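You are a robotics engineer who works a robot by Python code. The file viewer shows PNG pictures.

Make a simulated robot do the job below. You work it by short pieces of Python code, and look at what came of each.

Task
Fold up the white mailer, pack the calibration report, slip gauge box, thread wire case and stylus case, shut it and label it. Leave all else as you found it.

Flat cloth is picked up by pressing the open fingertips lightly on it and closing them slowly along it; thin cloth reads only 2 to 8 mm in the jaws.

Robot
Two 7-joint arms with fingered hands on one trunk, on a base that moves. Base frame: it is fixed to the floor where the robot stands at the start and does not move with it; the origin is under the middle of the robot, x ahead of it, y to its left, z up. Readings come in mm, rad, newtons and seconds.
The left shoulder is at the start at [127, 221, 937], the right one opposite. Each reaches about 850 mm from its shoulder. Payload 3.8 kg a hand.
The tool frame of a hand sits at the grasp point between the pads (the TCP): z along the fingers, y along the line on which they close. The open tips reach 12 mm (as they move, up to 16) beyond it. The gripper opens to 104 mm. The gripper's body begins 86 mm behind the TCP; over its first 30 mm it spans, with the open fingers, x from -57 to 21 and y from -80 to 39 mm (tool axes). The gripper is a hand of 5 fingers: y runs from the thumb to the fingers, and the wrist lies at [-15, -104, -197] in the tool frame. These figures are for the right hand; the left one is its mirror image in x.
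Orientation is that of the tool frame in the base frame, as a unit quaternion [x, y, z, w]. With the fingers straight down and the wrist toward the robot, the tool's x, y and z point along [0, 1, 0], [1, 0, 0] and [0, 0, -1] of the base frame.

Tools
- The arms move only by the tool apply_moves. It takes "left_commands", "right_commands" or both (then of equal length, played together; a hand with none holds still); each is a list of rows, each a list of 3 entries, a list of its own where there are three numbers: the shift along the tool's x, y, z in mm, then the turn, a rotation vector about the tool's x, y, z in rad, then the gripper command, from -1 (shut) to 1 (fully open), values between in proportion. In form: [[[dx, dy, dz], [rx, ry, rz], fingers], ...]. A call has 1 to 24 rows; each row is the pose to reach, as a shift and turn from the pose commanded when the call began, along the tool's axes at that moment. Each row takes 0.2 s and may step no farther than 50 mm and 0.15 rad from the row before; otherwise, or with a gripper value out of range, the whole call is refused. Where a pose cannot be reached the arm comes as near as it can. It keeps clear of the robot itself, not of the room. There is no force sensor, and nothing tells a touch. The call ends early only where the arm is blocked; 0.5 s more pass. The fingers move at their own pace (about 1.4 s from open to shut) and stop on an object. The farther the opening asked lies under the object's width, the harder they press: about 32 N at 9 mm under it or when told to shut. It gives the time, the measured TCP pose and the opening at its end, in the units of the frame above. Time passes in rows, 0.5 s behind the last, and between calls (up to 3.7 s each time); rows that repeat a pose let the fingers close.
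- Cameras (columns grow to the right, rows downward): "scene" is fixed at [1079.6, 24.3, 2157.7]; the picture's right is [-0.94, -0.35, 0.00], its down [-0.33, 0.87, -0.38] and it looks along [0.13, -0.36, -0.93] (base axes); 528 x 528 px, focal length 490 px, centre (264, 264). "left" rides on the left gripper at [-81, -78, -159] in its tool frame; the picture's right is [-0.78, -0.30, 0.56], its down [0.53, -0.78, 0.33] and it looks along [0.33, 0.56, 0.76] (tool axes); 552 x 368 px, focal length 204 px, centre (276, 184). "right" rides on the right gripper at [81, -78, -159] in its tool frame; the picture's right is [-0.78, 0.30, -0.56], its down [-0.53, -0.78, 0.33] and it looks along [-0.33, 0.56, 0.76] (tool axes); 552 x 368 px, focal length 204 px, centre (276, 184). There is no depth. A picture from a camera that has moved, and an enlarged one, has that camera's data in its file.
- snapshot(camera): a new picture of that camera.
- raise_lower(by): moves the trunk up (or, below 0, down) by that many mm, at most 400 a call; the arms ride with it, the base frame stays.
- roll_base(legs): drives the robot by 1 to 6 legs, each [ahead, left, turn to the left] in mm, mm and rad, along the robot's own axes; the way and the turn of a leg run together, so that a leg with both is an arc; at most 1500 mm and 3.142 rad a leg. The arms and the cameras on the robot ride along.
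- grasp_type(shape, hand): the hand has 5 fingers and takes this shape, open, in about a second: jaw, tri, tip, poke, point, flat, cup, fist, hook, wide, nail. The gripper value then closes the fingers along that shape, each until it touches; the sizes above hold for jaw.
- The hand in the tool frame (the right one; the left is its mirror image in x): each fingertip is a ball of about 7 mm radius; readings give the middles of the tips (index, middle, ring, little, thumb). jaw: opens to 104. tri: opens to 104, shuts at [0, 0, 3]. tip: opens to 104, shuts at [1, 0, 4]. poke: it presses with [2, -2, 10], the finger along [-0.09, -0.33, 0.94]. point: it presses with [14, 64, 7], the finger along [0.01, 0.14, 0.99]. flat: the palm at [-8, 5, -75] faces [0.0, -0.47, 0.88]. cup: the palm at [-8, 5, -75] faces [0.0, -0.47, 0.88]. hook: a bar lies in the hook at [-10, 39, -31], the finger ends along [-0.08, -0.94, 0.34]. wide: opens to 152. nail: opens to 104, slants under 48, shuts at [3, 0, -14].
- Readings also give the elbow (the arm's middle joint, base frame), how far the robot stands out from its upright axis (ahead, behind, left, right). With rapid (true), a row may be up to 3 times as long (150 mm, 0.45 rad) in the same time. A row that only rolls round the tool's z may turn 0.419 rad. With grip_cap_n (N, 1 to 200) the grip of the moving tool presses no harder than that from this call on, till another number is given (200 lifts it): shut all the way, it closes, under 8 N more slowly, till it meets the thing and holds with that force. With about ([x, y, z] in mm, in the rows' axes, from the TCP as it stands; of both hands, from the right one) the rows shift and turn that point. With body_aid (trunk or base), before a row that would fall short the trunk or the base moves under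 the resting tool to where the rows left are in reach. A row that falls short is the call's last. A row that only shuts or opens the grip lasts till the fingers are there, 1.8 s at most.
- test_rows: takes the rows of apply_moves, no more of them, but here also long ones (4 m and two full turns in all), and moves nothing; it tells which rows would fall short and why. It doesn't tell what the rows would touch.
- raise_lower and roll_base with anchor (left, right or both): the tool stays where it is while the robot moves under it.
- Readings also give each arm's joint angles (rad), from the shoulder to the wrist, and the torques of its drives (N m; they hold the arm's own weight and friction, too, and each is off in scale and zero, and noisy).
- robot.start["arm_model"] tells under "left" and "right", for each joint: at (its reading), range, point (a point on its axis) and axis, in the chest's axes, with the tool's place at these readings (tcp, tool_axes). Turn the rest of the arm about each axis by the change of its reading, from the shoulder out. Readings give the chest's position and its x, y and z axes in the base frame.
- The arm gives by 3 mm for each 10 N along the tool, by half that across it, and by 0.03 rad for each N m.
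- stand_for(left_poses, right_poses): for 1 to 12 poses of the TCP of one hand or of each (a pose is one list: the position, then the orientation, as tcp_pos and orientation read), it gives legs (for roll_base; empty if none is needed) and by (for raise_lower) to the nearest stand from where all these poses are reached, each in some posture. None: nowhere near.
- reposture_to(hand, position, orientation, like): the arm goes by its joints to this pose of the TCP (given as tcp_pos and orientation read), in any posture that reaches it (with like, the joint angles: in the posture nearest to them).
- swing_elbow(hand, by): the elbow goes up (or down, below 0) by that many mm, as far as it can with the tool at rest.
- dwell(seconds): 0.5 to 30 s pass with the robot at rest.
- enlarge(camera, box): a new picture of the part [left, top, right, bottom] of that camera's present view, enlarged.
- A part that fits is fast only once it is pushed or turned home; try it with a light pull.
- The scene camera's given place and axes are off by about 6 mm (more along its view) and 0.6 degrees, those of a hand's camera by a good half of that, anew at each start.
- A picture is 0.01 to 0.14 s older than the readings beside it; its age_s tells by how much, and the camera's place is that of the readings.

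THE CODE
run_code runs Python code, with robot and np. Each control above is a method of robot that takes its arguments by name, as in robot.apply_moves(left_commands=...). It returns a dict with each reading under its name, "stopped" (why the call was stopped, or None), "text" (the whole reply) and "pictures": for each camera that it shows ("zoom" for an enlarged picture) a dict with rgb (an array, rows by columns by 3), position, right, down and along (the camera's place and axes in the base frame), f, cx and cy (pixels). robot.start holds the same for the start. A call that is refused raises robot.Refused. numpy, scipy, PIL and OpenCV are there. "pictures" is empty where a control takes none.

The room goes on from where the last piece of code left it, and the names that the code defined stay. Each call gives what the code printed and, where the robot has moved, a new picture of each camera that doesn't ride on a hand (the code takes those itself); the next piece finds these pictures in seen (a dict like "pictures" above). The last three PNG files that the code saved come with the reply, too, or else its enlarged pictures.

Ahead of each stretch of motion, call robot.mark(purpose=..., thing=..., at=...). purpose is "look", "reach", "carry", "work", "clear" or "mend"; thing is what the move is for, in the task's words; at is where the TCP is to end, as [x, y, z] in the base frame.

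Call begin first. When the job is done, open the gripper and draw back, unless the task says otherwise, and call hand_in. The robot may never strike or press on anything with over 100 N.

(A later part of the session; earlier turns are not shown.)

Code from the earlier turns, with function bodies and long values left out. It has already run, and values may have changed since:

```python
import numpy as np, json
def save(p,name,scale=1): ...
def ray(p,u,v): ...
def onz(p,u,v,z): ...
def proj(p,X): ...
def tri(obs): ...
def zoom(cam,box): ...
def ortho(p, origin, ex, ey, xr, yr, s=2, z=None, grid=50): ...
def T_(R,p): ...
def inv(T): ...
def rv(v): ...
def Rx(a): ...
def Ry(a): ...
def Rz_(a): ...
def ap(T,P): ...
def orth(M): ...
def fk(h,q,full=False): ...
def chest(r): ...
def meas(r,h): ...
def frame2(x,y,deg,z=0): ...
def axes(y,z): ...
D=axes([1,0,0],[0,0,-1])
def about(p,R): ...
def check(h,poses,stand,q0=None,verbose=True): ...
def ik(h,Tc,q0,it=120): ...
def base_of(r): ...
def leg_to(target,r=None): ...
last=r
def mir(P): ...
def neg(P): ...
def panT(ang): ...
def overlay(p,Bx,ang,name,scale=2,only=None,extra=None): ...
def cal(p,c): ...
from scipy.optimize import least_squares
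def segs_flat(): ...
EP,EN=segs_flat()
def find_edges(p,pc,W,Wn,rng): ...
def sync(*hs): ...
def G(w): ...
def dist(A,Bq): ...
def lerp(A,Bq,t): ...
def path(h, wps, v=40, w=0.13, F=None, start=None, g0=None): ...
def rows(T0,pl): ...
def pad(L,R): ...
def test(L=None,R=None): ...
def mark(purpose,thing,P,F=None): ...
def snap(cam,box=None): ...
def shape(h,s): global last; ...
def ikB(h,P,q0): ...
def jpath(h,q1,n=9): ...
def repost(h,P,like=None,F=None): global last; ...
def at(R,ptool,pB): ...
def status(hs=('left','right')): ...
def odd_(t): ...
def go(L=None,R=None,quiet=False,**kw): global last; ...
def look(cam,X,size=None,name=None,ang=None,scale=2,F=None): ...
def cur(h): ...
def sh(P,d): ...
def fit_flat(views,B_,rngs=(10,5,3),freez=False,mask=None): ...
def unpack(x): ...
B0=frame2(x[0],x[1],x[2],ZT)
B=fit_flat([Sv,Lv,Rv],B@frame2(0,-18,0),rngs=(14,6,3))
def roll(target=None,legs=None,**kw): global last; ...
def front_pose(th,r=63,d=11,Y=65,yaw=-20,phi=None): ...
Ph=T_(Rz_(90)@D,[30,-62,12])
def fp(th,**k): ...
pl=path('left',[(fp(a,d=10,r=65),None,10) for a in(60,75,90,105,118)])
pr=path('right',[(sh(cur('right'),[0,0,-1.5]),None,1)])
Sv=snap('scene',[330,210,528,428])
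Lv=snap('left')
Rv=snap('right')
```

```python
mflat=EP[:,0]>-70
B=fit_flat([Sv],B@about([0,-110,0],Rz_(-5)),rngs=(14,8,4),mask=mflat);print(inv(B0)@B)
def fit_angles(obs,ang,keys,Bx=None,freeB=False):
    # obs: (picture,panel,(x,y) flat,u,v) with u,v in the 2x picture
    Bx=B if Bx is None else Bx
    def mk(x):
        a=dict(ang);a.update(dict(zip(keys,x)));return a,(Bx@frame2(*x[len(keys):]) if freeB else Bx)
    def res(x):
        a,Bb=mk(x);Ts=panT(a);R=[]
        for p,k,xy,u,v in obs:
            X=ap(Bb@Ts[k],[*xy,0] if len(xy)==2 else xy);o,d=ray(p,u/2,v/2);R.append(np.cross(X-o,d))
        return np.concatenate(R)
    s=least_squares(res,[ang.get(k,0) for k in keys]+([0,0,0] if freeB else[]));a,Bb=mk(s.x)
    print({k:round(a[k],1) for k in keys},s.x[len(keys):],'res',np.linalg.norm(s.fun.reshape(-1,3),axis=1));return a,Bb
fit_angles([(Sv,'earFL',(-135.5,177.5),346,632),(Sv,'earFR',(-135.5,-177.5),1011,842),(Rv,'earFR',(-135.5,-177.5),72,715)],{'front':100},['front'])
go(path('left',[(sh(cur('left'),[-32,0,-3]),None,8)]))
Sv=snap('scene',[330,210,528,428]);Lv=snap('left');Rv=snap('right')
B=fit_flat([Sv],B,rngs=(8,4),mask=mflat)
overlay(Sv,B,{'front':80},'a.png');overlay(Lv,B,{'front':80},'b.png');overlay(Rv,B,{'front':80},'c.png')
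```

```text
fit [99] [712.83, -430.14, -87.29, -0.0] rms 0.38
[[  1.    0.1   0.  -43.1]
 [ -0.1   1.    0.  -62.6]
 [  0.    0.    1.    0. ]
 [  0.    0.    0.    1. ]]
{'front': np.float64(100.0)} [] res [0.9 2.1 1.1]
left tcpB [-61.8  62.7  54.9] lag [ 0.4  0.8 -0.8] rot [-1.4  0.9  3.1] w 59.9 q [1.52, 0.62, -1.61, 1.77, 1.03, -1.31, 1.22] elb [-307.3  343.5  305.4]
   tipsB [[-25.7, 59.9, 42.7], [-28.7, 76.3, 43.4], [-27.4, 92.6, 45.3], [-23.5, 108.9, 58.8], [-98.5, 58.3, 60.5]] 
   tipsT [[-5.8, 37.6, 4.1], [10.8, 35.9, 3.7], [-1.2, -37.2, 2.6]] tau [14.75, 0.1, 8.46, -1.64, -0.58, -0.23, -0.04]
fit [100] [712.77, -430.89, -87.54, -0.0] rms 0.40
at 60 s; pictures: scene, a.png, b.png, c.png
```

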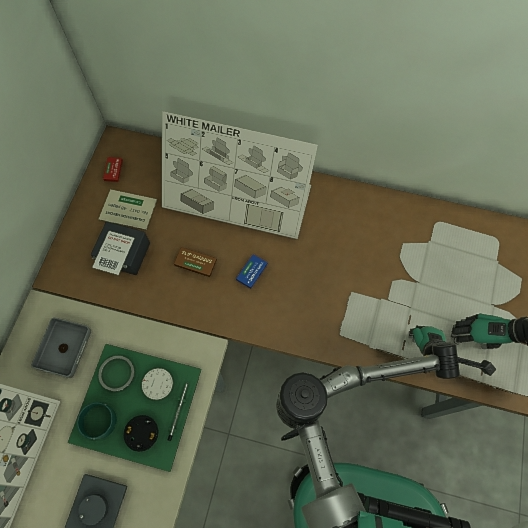

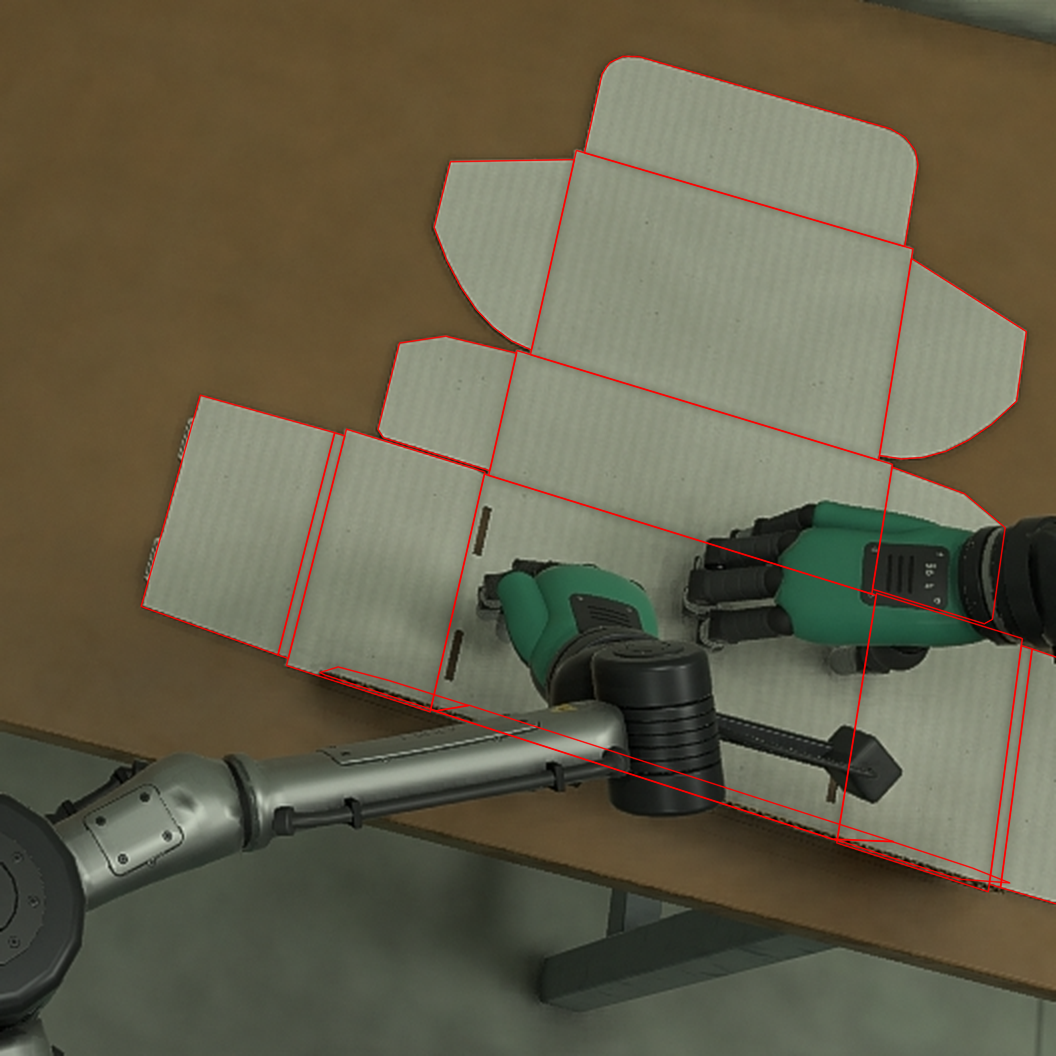

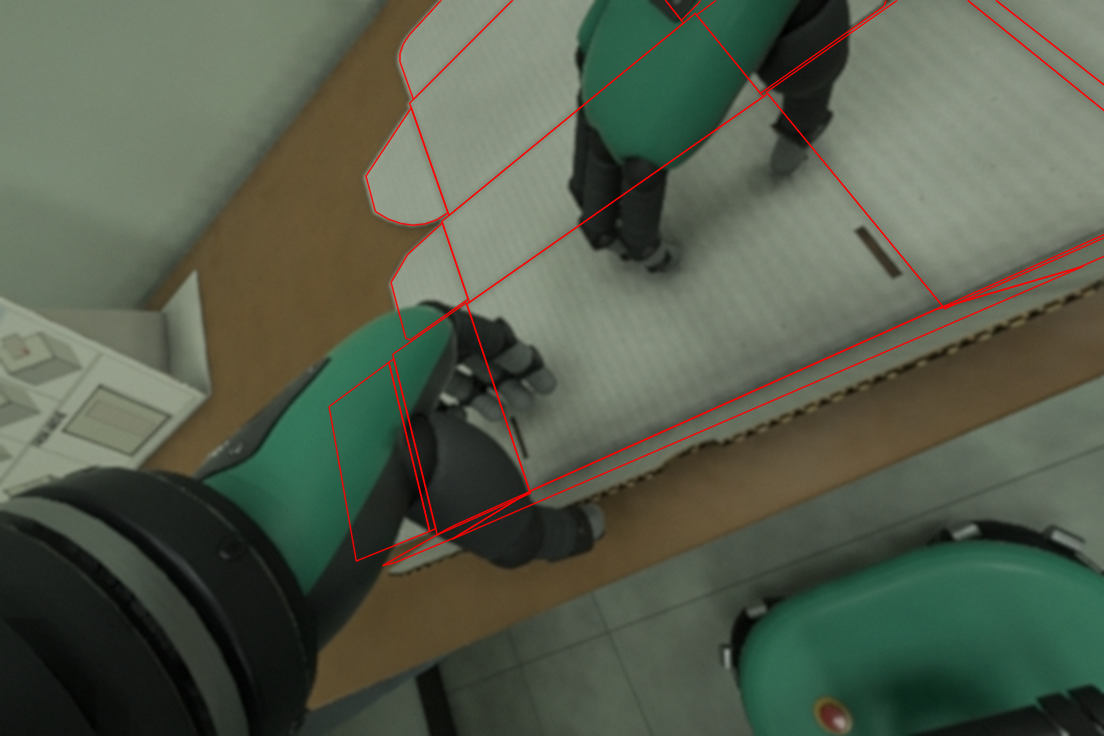

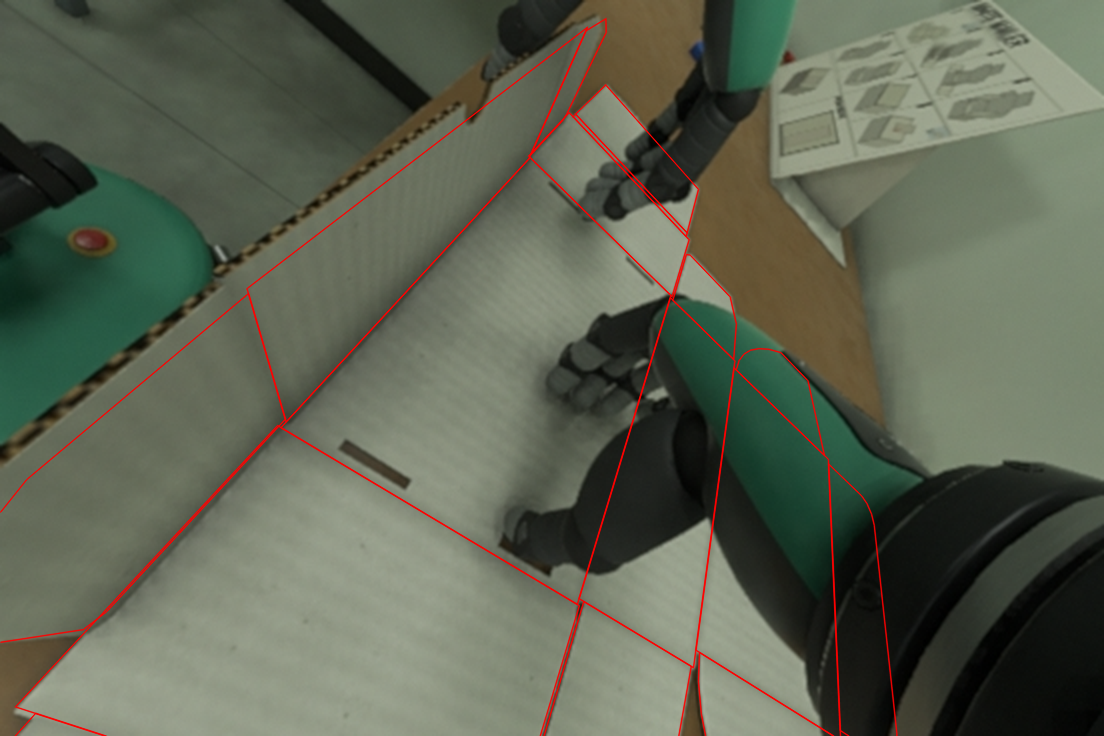

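```python
a=look('right',[-92,58,70],70,'a.png',{'front':75});b=look('left',[-92,58,70],90,'b.png',{'front':75})
```

```text
at 60 s; pictures: a.png, b.png
```

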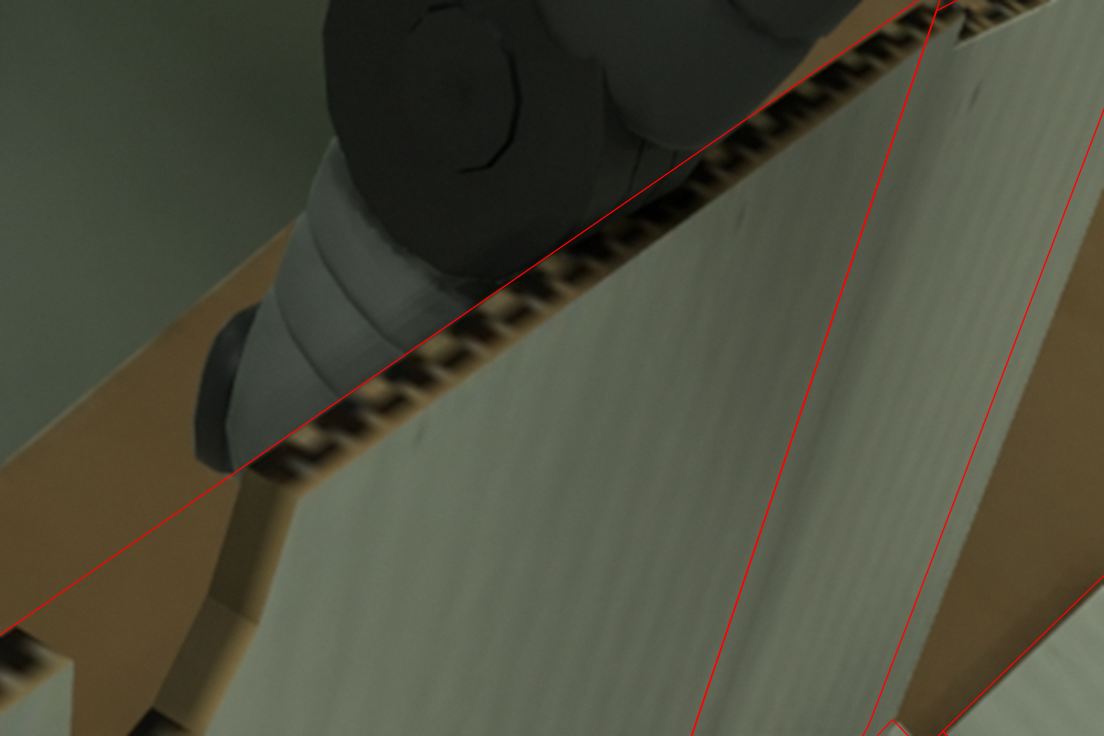

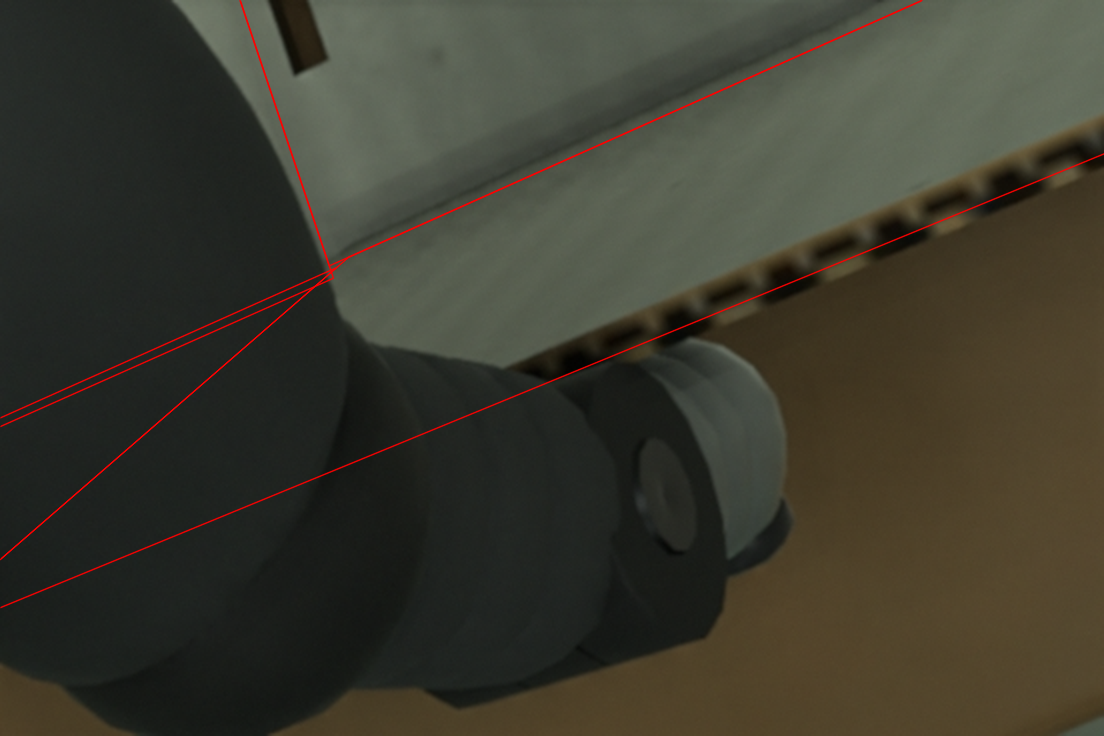

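```python
go(path('left',[(T_(Ry(-10)@D,[-92,50,68]),None,8)]))
Sv=snap('scene',[330,210,528,428]);Lv=snap('left');Rv=snap('right')
overlay(Lv,B,{'front':65},'b.png');overlay(Rv,B,{'front':65},'c.png');a=look('right',[-105,48,70],110,'a.png',{'front':65})
```

```text
left tcpB [-92.6  50.6  67.8] lag [-0.6  0.6 -0.2] rot [-0.2  2.3  5.3] w 60.3 q [1.48, 0.76, -1.71, 2.15, 0.48, -1.3, 1.52] elb [-331.5  371.5  299.8]
   tipsB [[-54.8, 45.0, 70.2], [-56.7, 61.6, 70.3], [-55.0, 77.7, 73.1], [-55.4, 93.6, 87.6], [-129.8, 51.4, 58.2]] 
   tipsT [[-5.8, 37.6, 4.1], [10.8, 35.9, 3.7], [1.0, -38.3, 3.1]] tau [12.36, 0.74, 8.1, 0.17, -0.83, -0.22, -0.02]
at 62 s; pictures: scene, b.png, c.png, a.png
```

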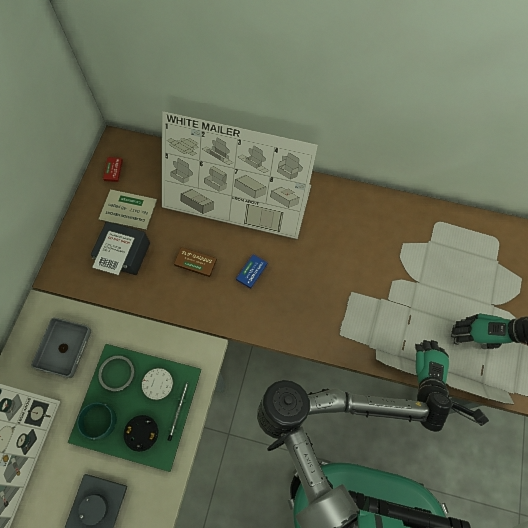

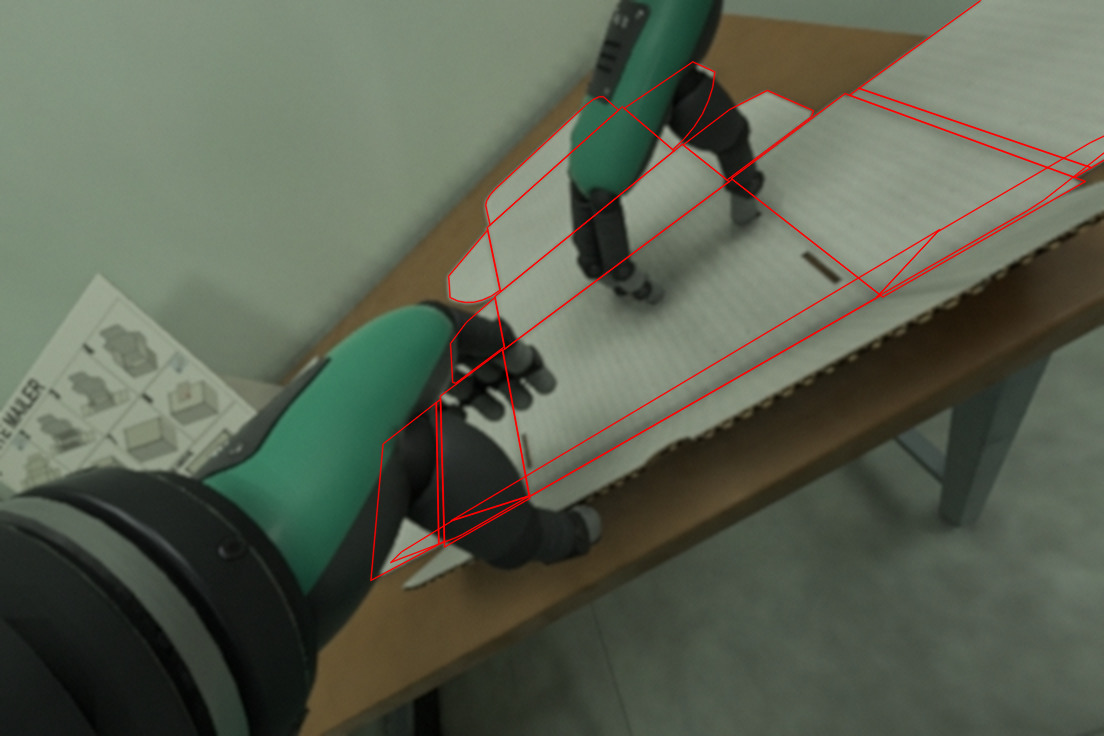

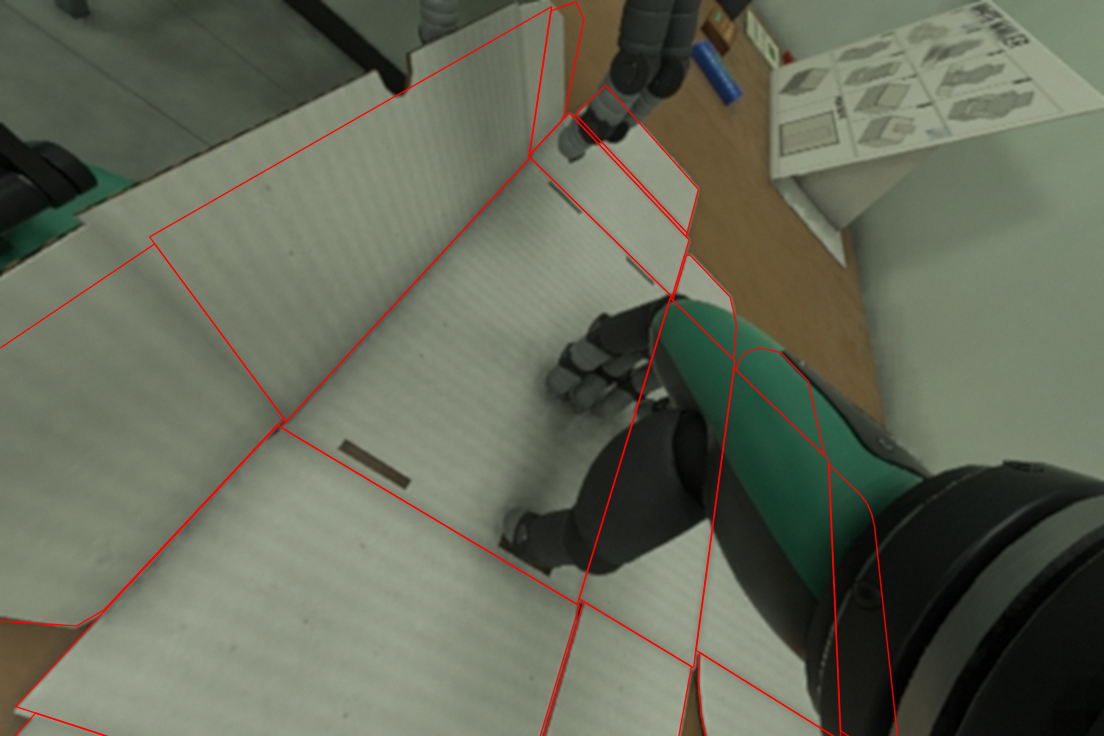

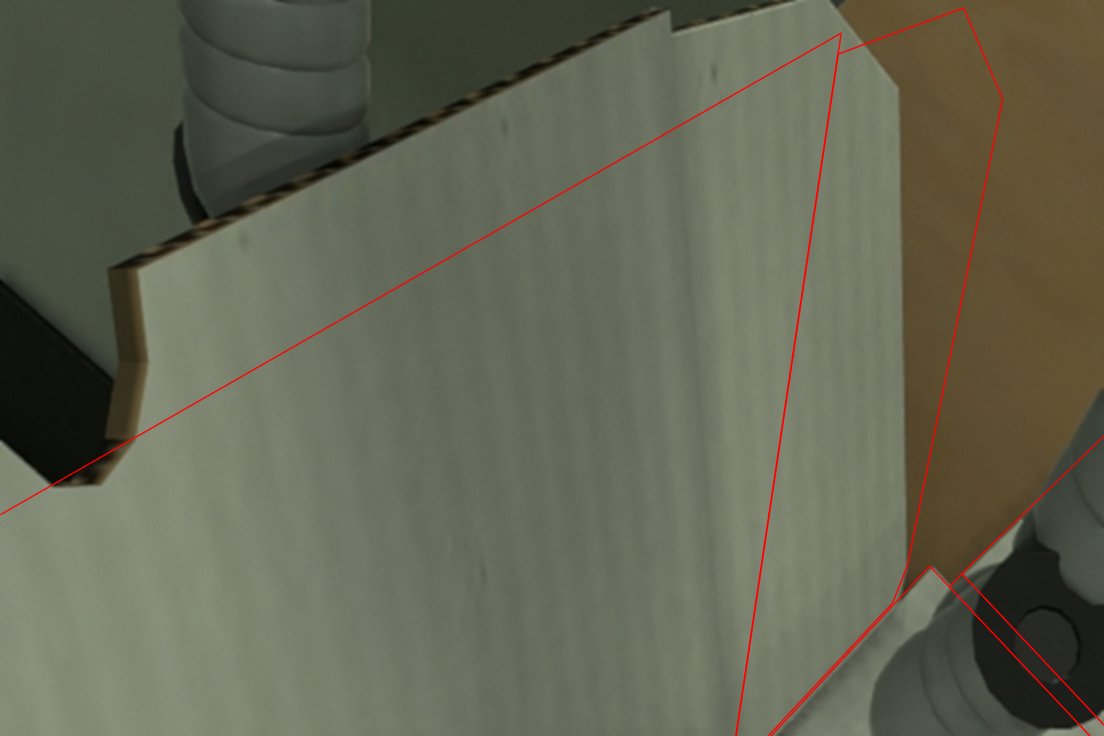

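```python
fit_angles([(Rv,'front',(-153,-110.5),78,212),(a,'front',(-153,110.5),670,10)],{'front':55},['front'])
go(path('left',[(T_(Ry(-20)@D,[-122,48,62]),None,8)]))
Sv=snap('scene',[330,210,528,428]);Lv=snap('left');Rv=snap('right')
overlay(Lv,B,{'front':45},'b.png');overlay(Rv,B,{'front':45},'c.png');overlay(Sv,B,{'front':45},'a.png')
```

```text
{'front': np.float64(51.4)} [] res [0.3 1. ]
left tcpB [-122.7   47.2   61.9] lag [-0.7 -0.8 -0.1] rot [-1.7  1.4  1.5] w 60.2 q [1.43, 0.79, -1.81, 2.3, 0.16, -1.4, 1.68] elb [-341.8  381.2  282.9]
   tipsB [[-85.9, 41.5, 70.9], [-87.7, 58.1, 70.6], [-86.5, 74.2, 73.7], [-89.3, 90.1, 87.9], [-157.6, 48.1, 45.9]] 
   tipsT [[-5.8, 37.6, 4.1], [10.8, 35.9, 3.7], [1.0, -38.3, 3.1]] tau [10.98, -0.12, 7.41, 0.41, -0.81, -0.44, -0.04]
at 63 s; pictures: scene, b.png, c.png, a.png
```

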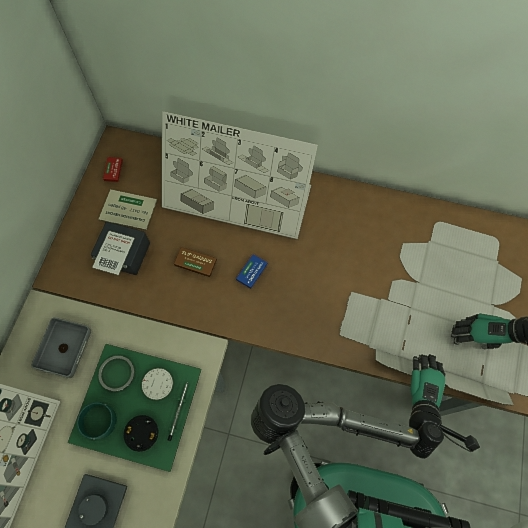

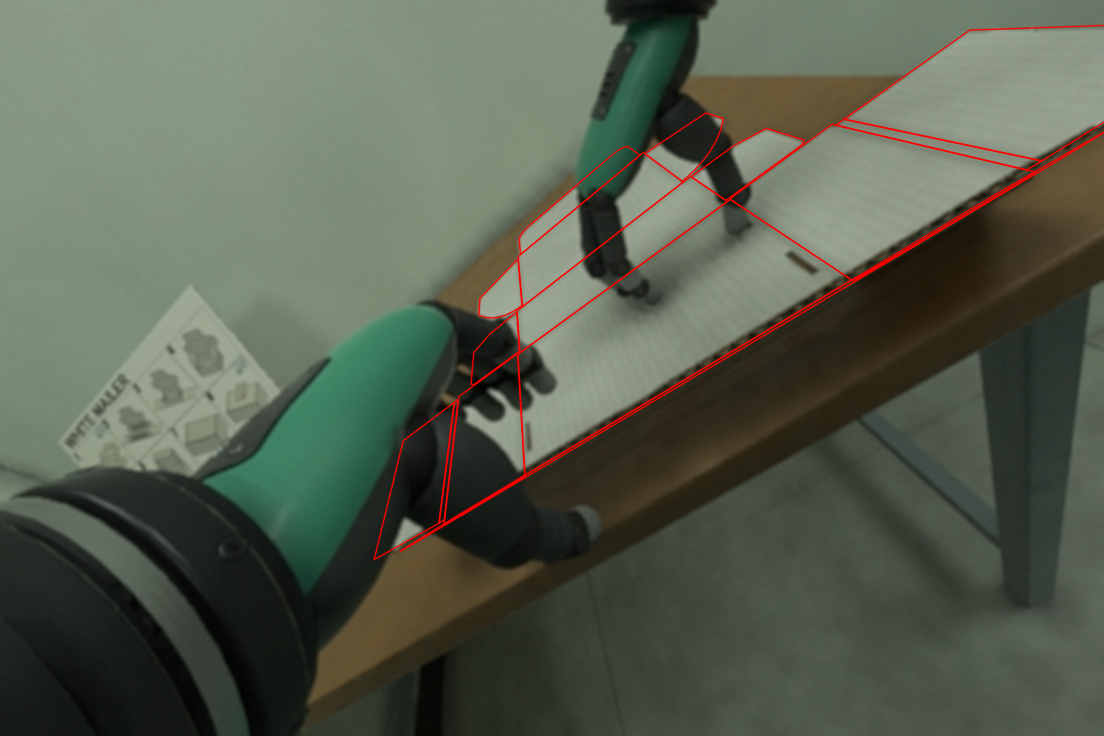

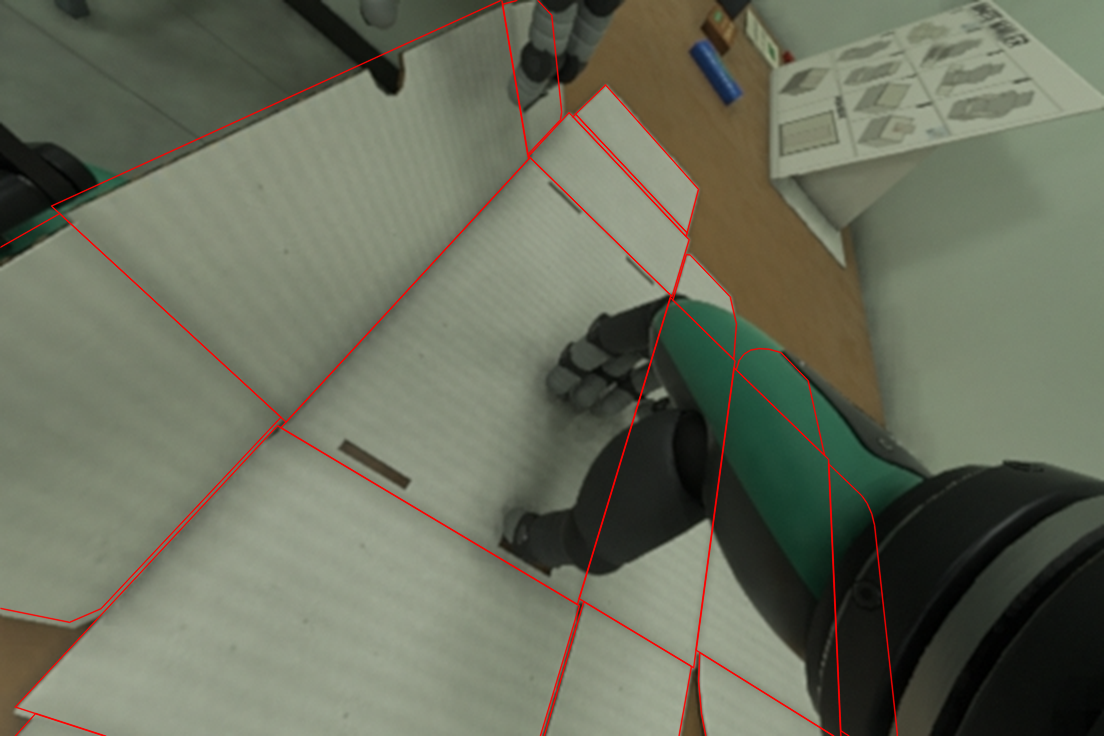

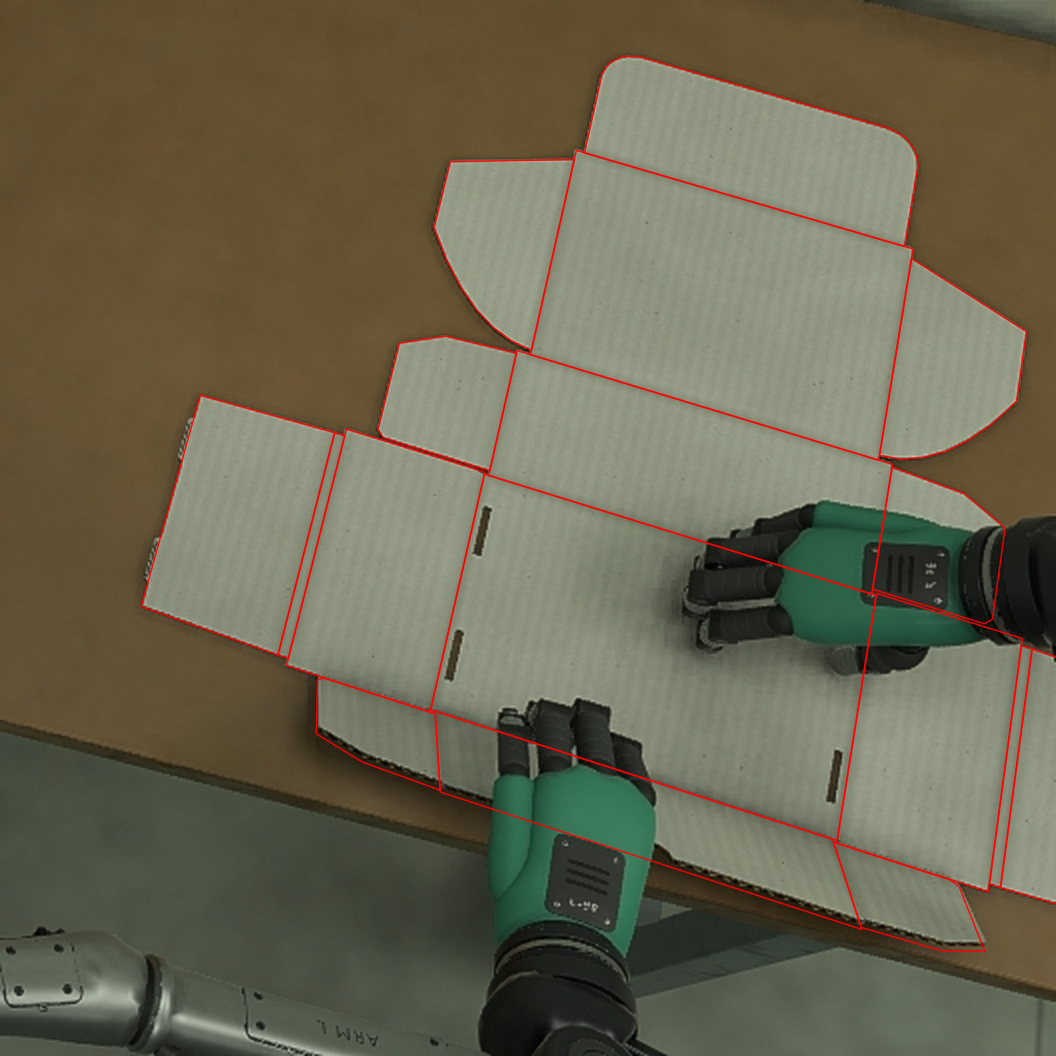

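```python
status(['right'])
def fp2(th,r,d=10,Y=27): return front_pose(th,r=r,d=d,Y=Y,yaw=0,phi=np.interp(th,[45,90],[22,0]))
pl=path('left',[(fp2(42,68,13),None,15)]+[(fp2(a,r),None,10) for a,r in((60,68),(75,68),(90,67),(105,65),(120,63),(135,62),(152,62))])
test(pl)
mark('work','white mailer',fp2(152,62))
go(pl)
Sv=snap('scene',[330,210,528,428]);Lv=snap('left');Rv=snap('right')
B=fit_flat([Sv],B,rngs=(14,8,4),mask=EP[:,0]>0);print(inv(B0)@B)
overlay(Lv,B,{'front':150},'b.png');overlay(Rv,B,{'front':150},'c.png');overlay(Sv,B,{'front':150},'a.png')
```

```text
right tcpB [ 20.4 -61.   15.6] lag [-1.5  0.1  5.1] rot [ 2.9 -2.8  1.7] w 59.8 q [1.3, 0.43, -1.31, 1.0, 1.82, -1.17, -1.17] elb [-234.5 -334.2  251.4]
   tipsB [[12.5, -25.7, 12.2], [27.8, -21.5, 11.4], [43.6, -18.2, 15.3], [57.6, -15.9, 27.7], [23.4, -97.3, 12.2]] 
   tipsT [[4.8, 35.9, 3.5], [-10.8, 38.7, 4.3], [0.2, -36.4, 3.3]] tau [12.56, 0.05, 4.47, 1.54, -0.15, 0.02, -0.03]
15 rows: every row is in reach
left fingertips at the last pose, as now bent (base frame): [[737.0, -483.0, 888.0], [754.0, -481.0, 888.0], [770.0, -482.0, 891.0], [786.0, -484.0, 905.0], [740.0, -407.0, 889.0]]
left tcpB [13.4 25.4 47.9] lag [-2.8 -1.6  5. ] rot [-1.7 16.   1.1] w 61.6 q [1.49, 0.46, -1.63, 1.54, 0.84, -1.13, 1.18] elb [-283.8  300.8  295.7]
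   tipsB [[50.9, 19.6, 43.2], [49.2, 36.2, 43.6], [51.5, 52.3, 46.0], [53.9, 68.2, 60.3], [-29.9, 26.0, 46.3]] 
   tipsT [[-5.8, 37.6, 4.1], [10.8, 35.9, 3.7], [0.7, -43.3, 2.3]] tau [12.04, 0.05, 5.08, -3.04, -0.82, 0.14, 0.03]
fit [83] [713.31, -431.65, -87.96, -0.0] rms 0.35
[[  1.    0.1   0.  -41.5]
 [ -0.1   1.    0.  -62.3]
 [  0.    0.    1.    0. ]
 [  0.    0.    0.    1. ]]
at 66 s; pictures: scene, b.png, c.png, a.png
```

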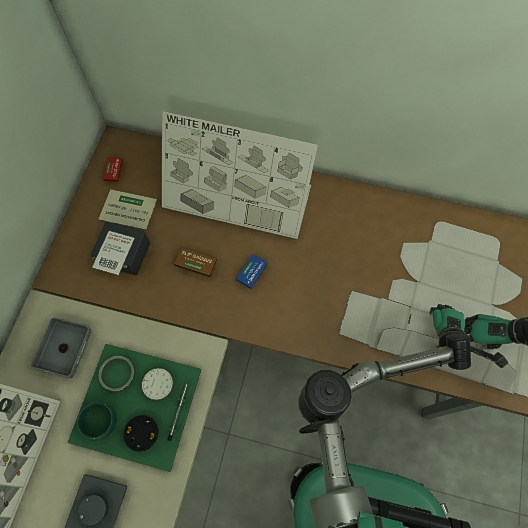

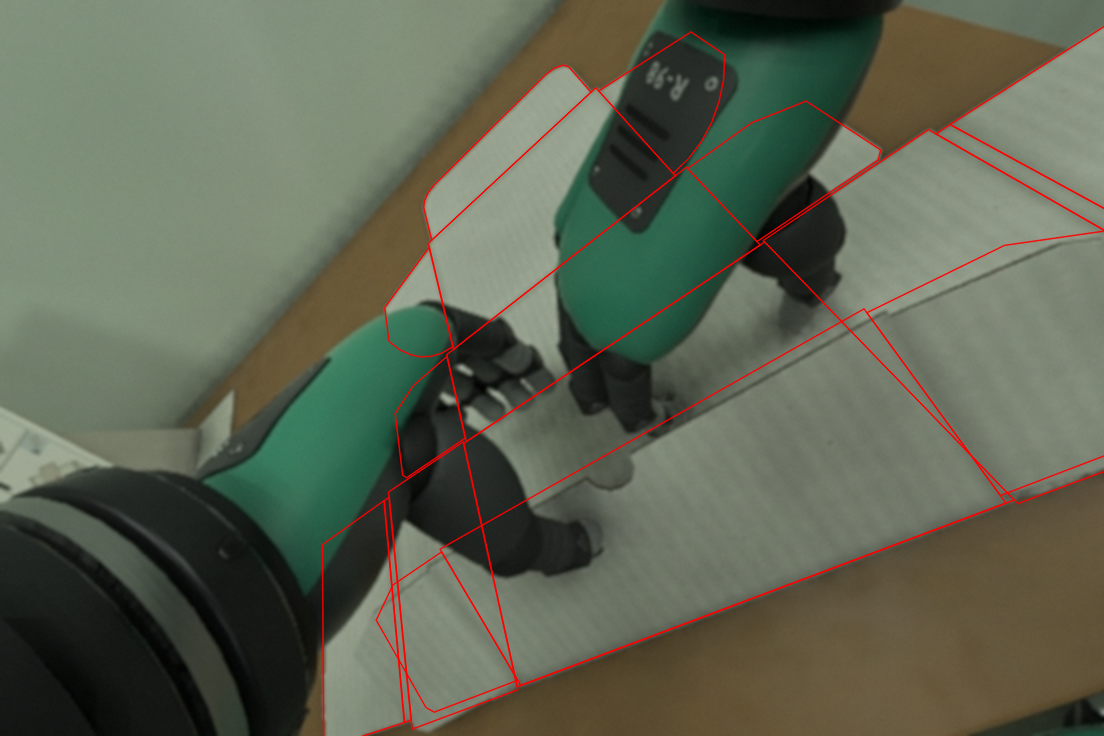

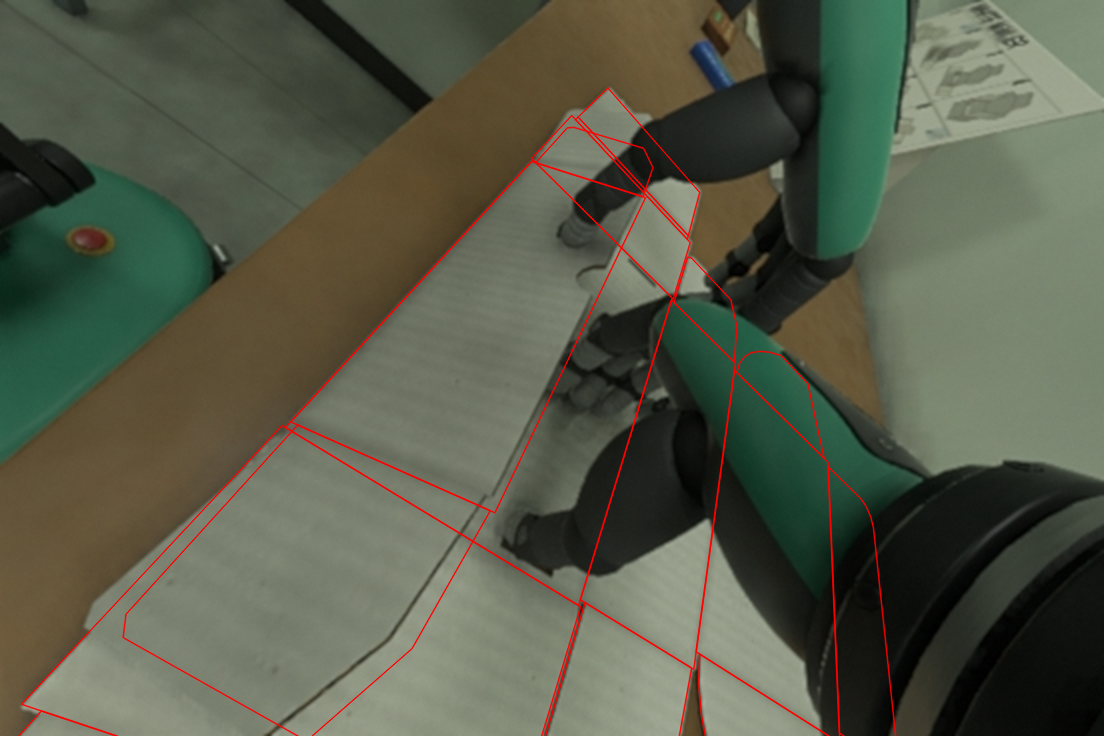

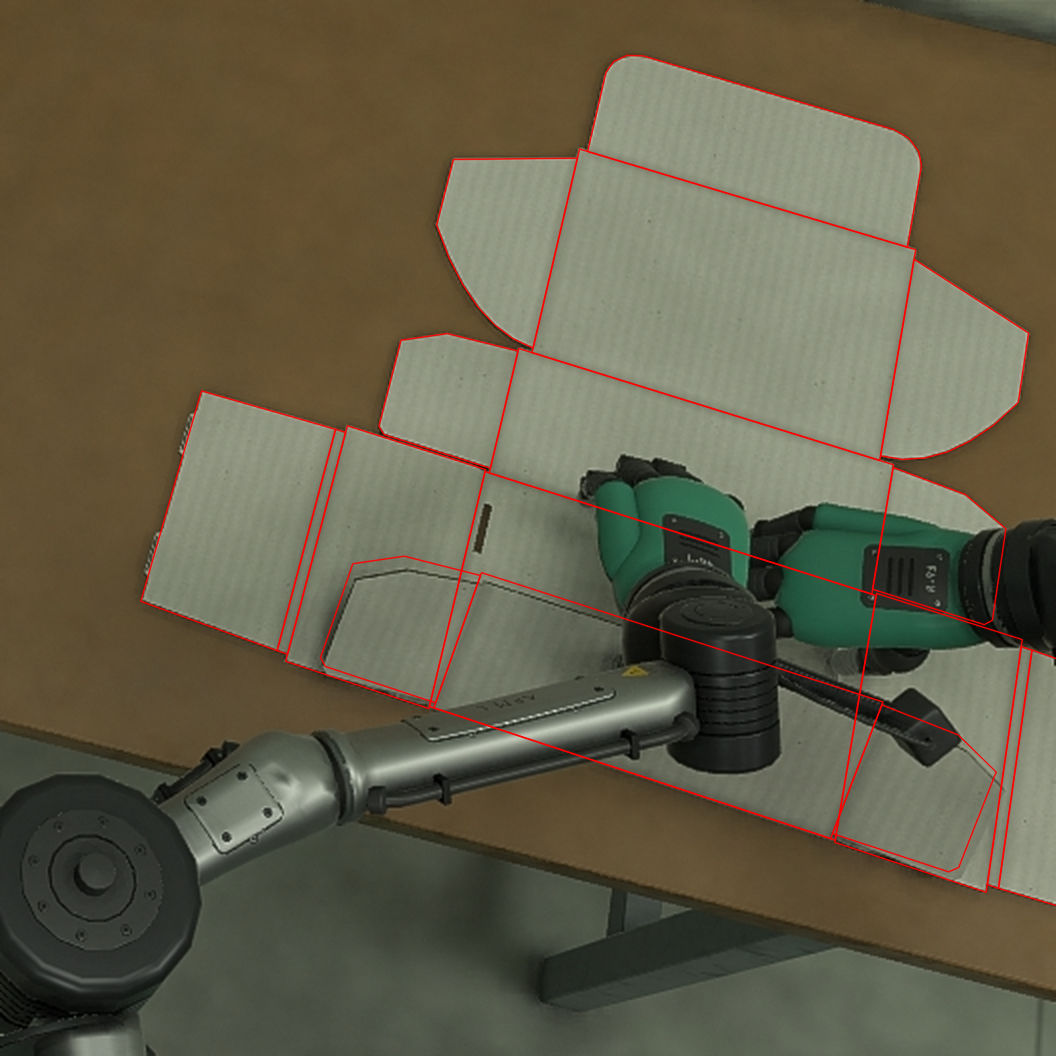

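```python
fit_angles([(Rv,'front',(-153,-110.5),490,497),(Lv,'front',(-153,-110.5),888,313)],{'front':140},['front'])
go(path('left',[(fp2(a,r),None,14) for a,r in((135,63),(115,65),(95,67),(68,68))]))
Sv=snap('scene',[330,210,528,428]);Lv=snap('left');Rv=snap('right')
overlay(Lv,B,{'front':85},'b.png');overlay(Rv,B,{'front':85},'c.png');overlay(Sv,B,{'front':85},'a.png')
```

```text
{'front': np.float64(138.8)} [] res [0.7 0.6]
left tcpB [-71.7  29.9  70. ] lag [-1.9  2.9 -1.4] rot [-1.4 -0.6  0.5] w 59.9 q [1.49, 0.67, -1.7, 2.06, 0.5, -1.28, 1.51] elb [-317.6  352.3  300.2]
   tipsB [[-34.0, 24.1, 73.0], [-35.8, 40.7, 73.1], [-34.1, 56.8, 75.9], [-34.6, 72.7, 90.4], [-108.1, 29.1, 60.0]] 
   tipsT [[-5.8, 37.6, 4.1], [10.8, 35.9, 3.7], [-0.7, -37.6, 3.0]] tau [12.98, -0.39, 8.36, -0.58, -0.69, -0.14, -0.05]
at 68 s; pictures: scene, b.png, c.png, a.png
```

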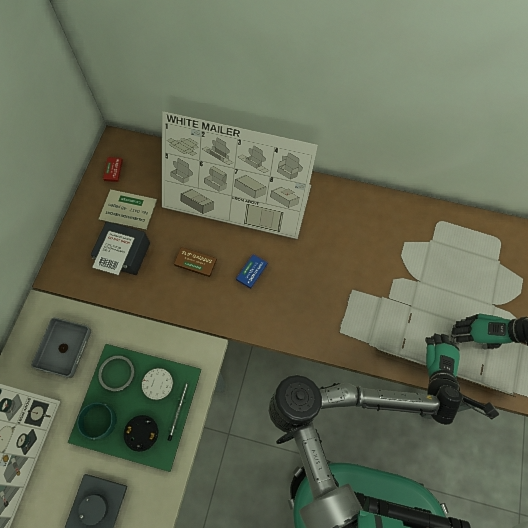

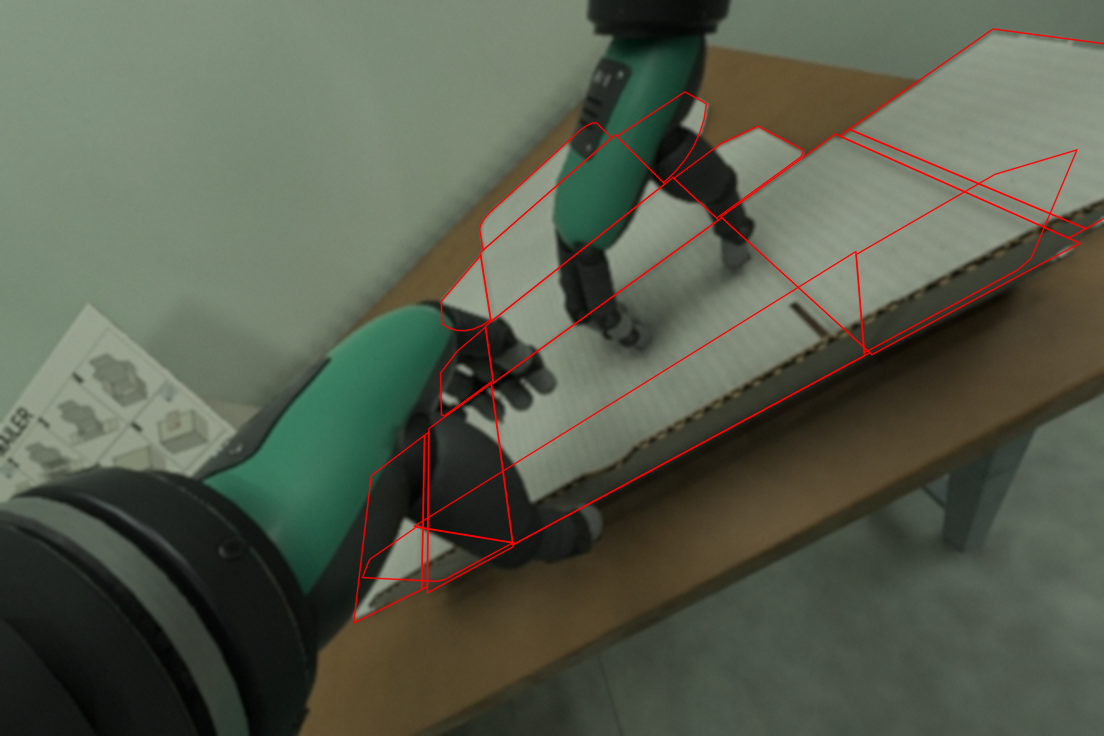

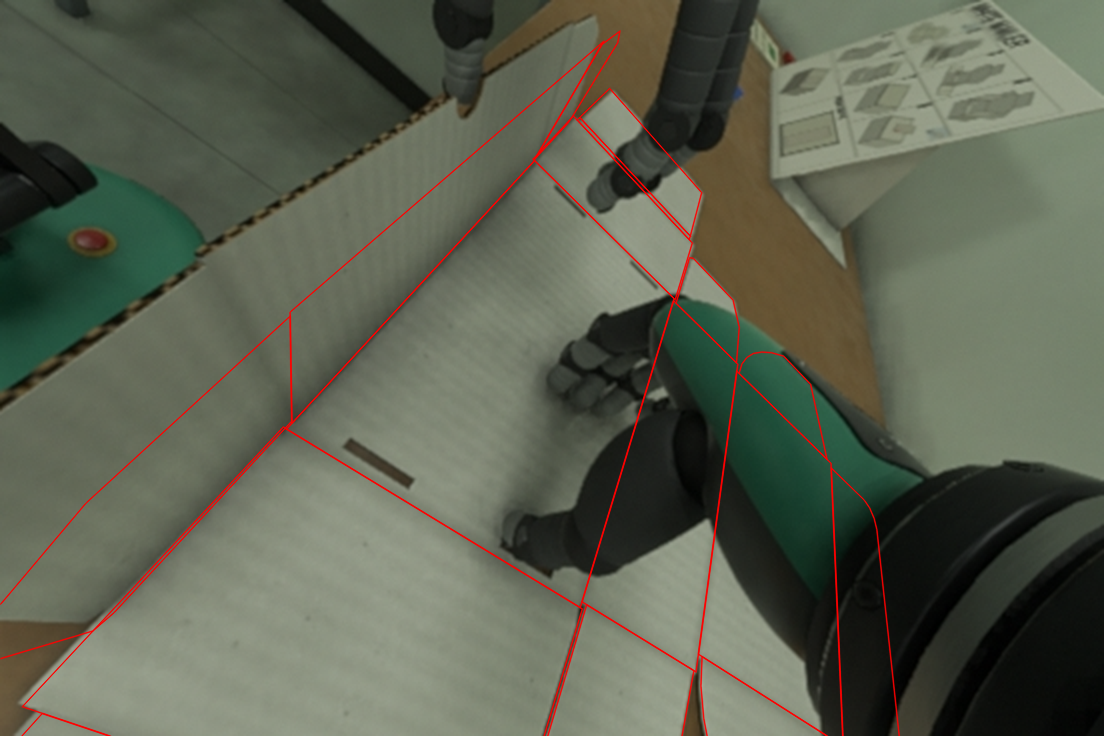

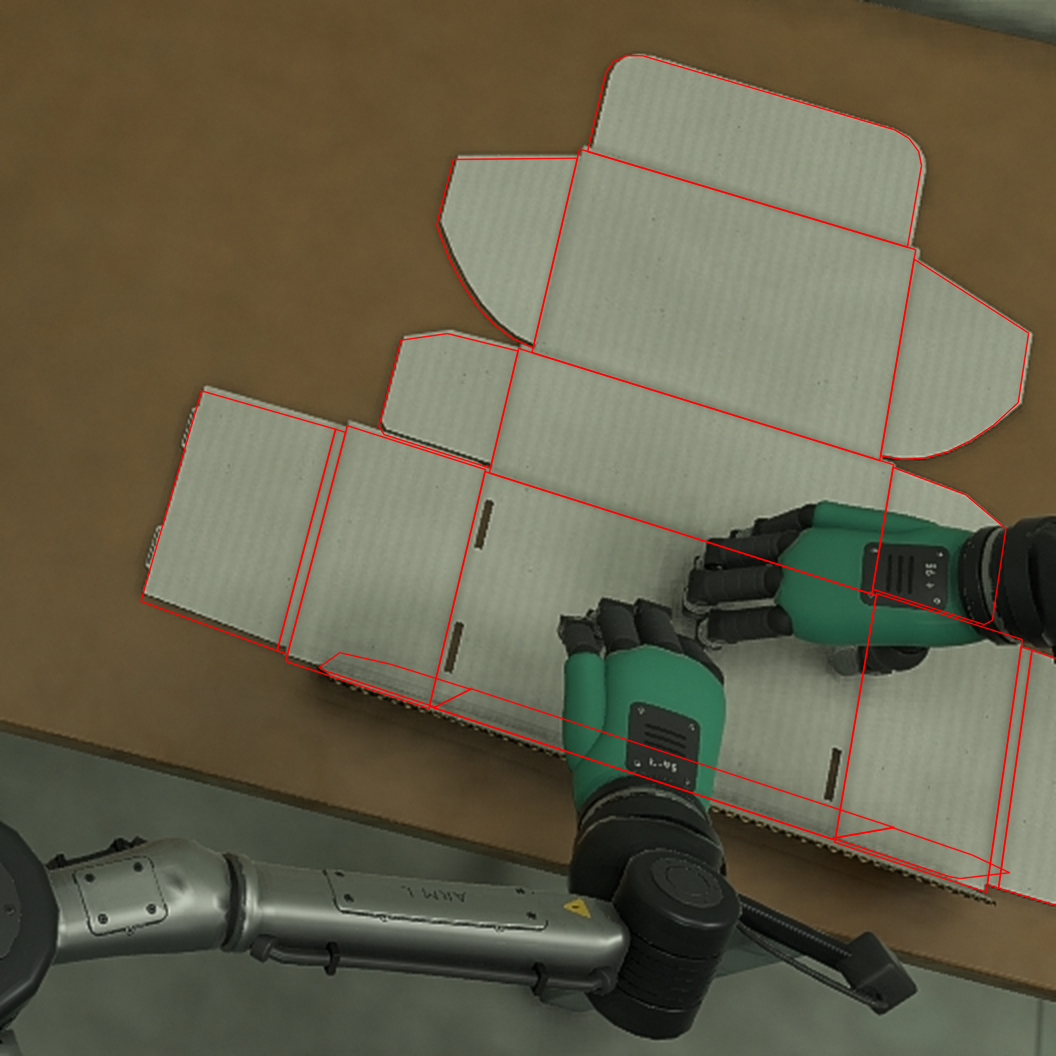

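```python
ANG,_=fit_angles([(Rv,'front',(-153,-110.5),207,258)],{'front':70},['front'])
a=look('right',[-100,29,70],90,'a.png',ANG)
B=fit_flat([Sv],B,rngs=(8,4),mask=EP[:,0]>0)
B2=B0@frame2(-30,-210,-90)
th=np.radians(ANG['front'])
Pp=T_(Ry(-(90-ANG['front']))@D,[-72-60*np.cos(th)-1.5,30,1.5+60*np.sin(th)])
Pr=T_(Rz_(90)@D,[38,-70,32])
def carry_wps(Ba,Bb,P,n=8,g=None): return [(inv(B)@lerp(Ba,Bb,t)@P,g) for t in np.linspace(0,1,n+1)[1:]]
pl=path('left',[(Pp,None)]+carry_wps(B,B2,Pp),v=25,w=0.1);pr=path('right',[(Pr,None)]+carry_wps(B,B2,Pr),v=25,w=0.1)
test(pl,pr)
print('robot in B2',(inv(B2)@base_of(last))[:2,3])
```

```text
{'front': np.float64(71.9)} [] res [0.9]
fit [83] [713.46, -433.31, -88.46, -0.0] rms 0.32
17 rows: every row is in reach
left fingertips at the last pose, as now bent (base frame): [[627.0, -477.0, 916.0], [629.0, -494.0, 915.0], [630.0, -510.0, 919.0], [635.0, -525.0, 933.0], [697.0, -475.0, 894.0]]
right fingertips at the last pose, as now bent (base frame): [[531.0, -430.0, 879.0], [515.0, -431.0, 879.0], [499.0, -435.0, 883.0], [485.0, -438.0, 895.0], [517.0, -355.0, 879.0]]
robot in B2 [-133.3 -572.1]
at 68 s; pictures: scene, a.png
```

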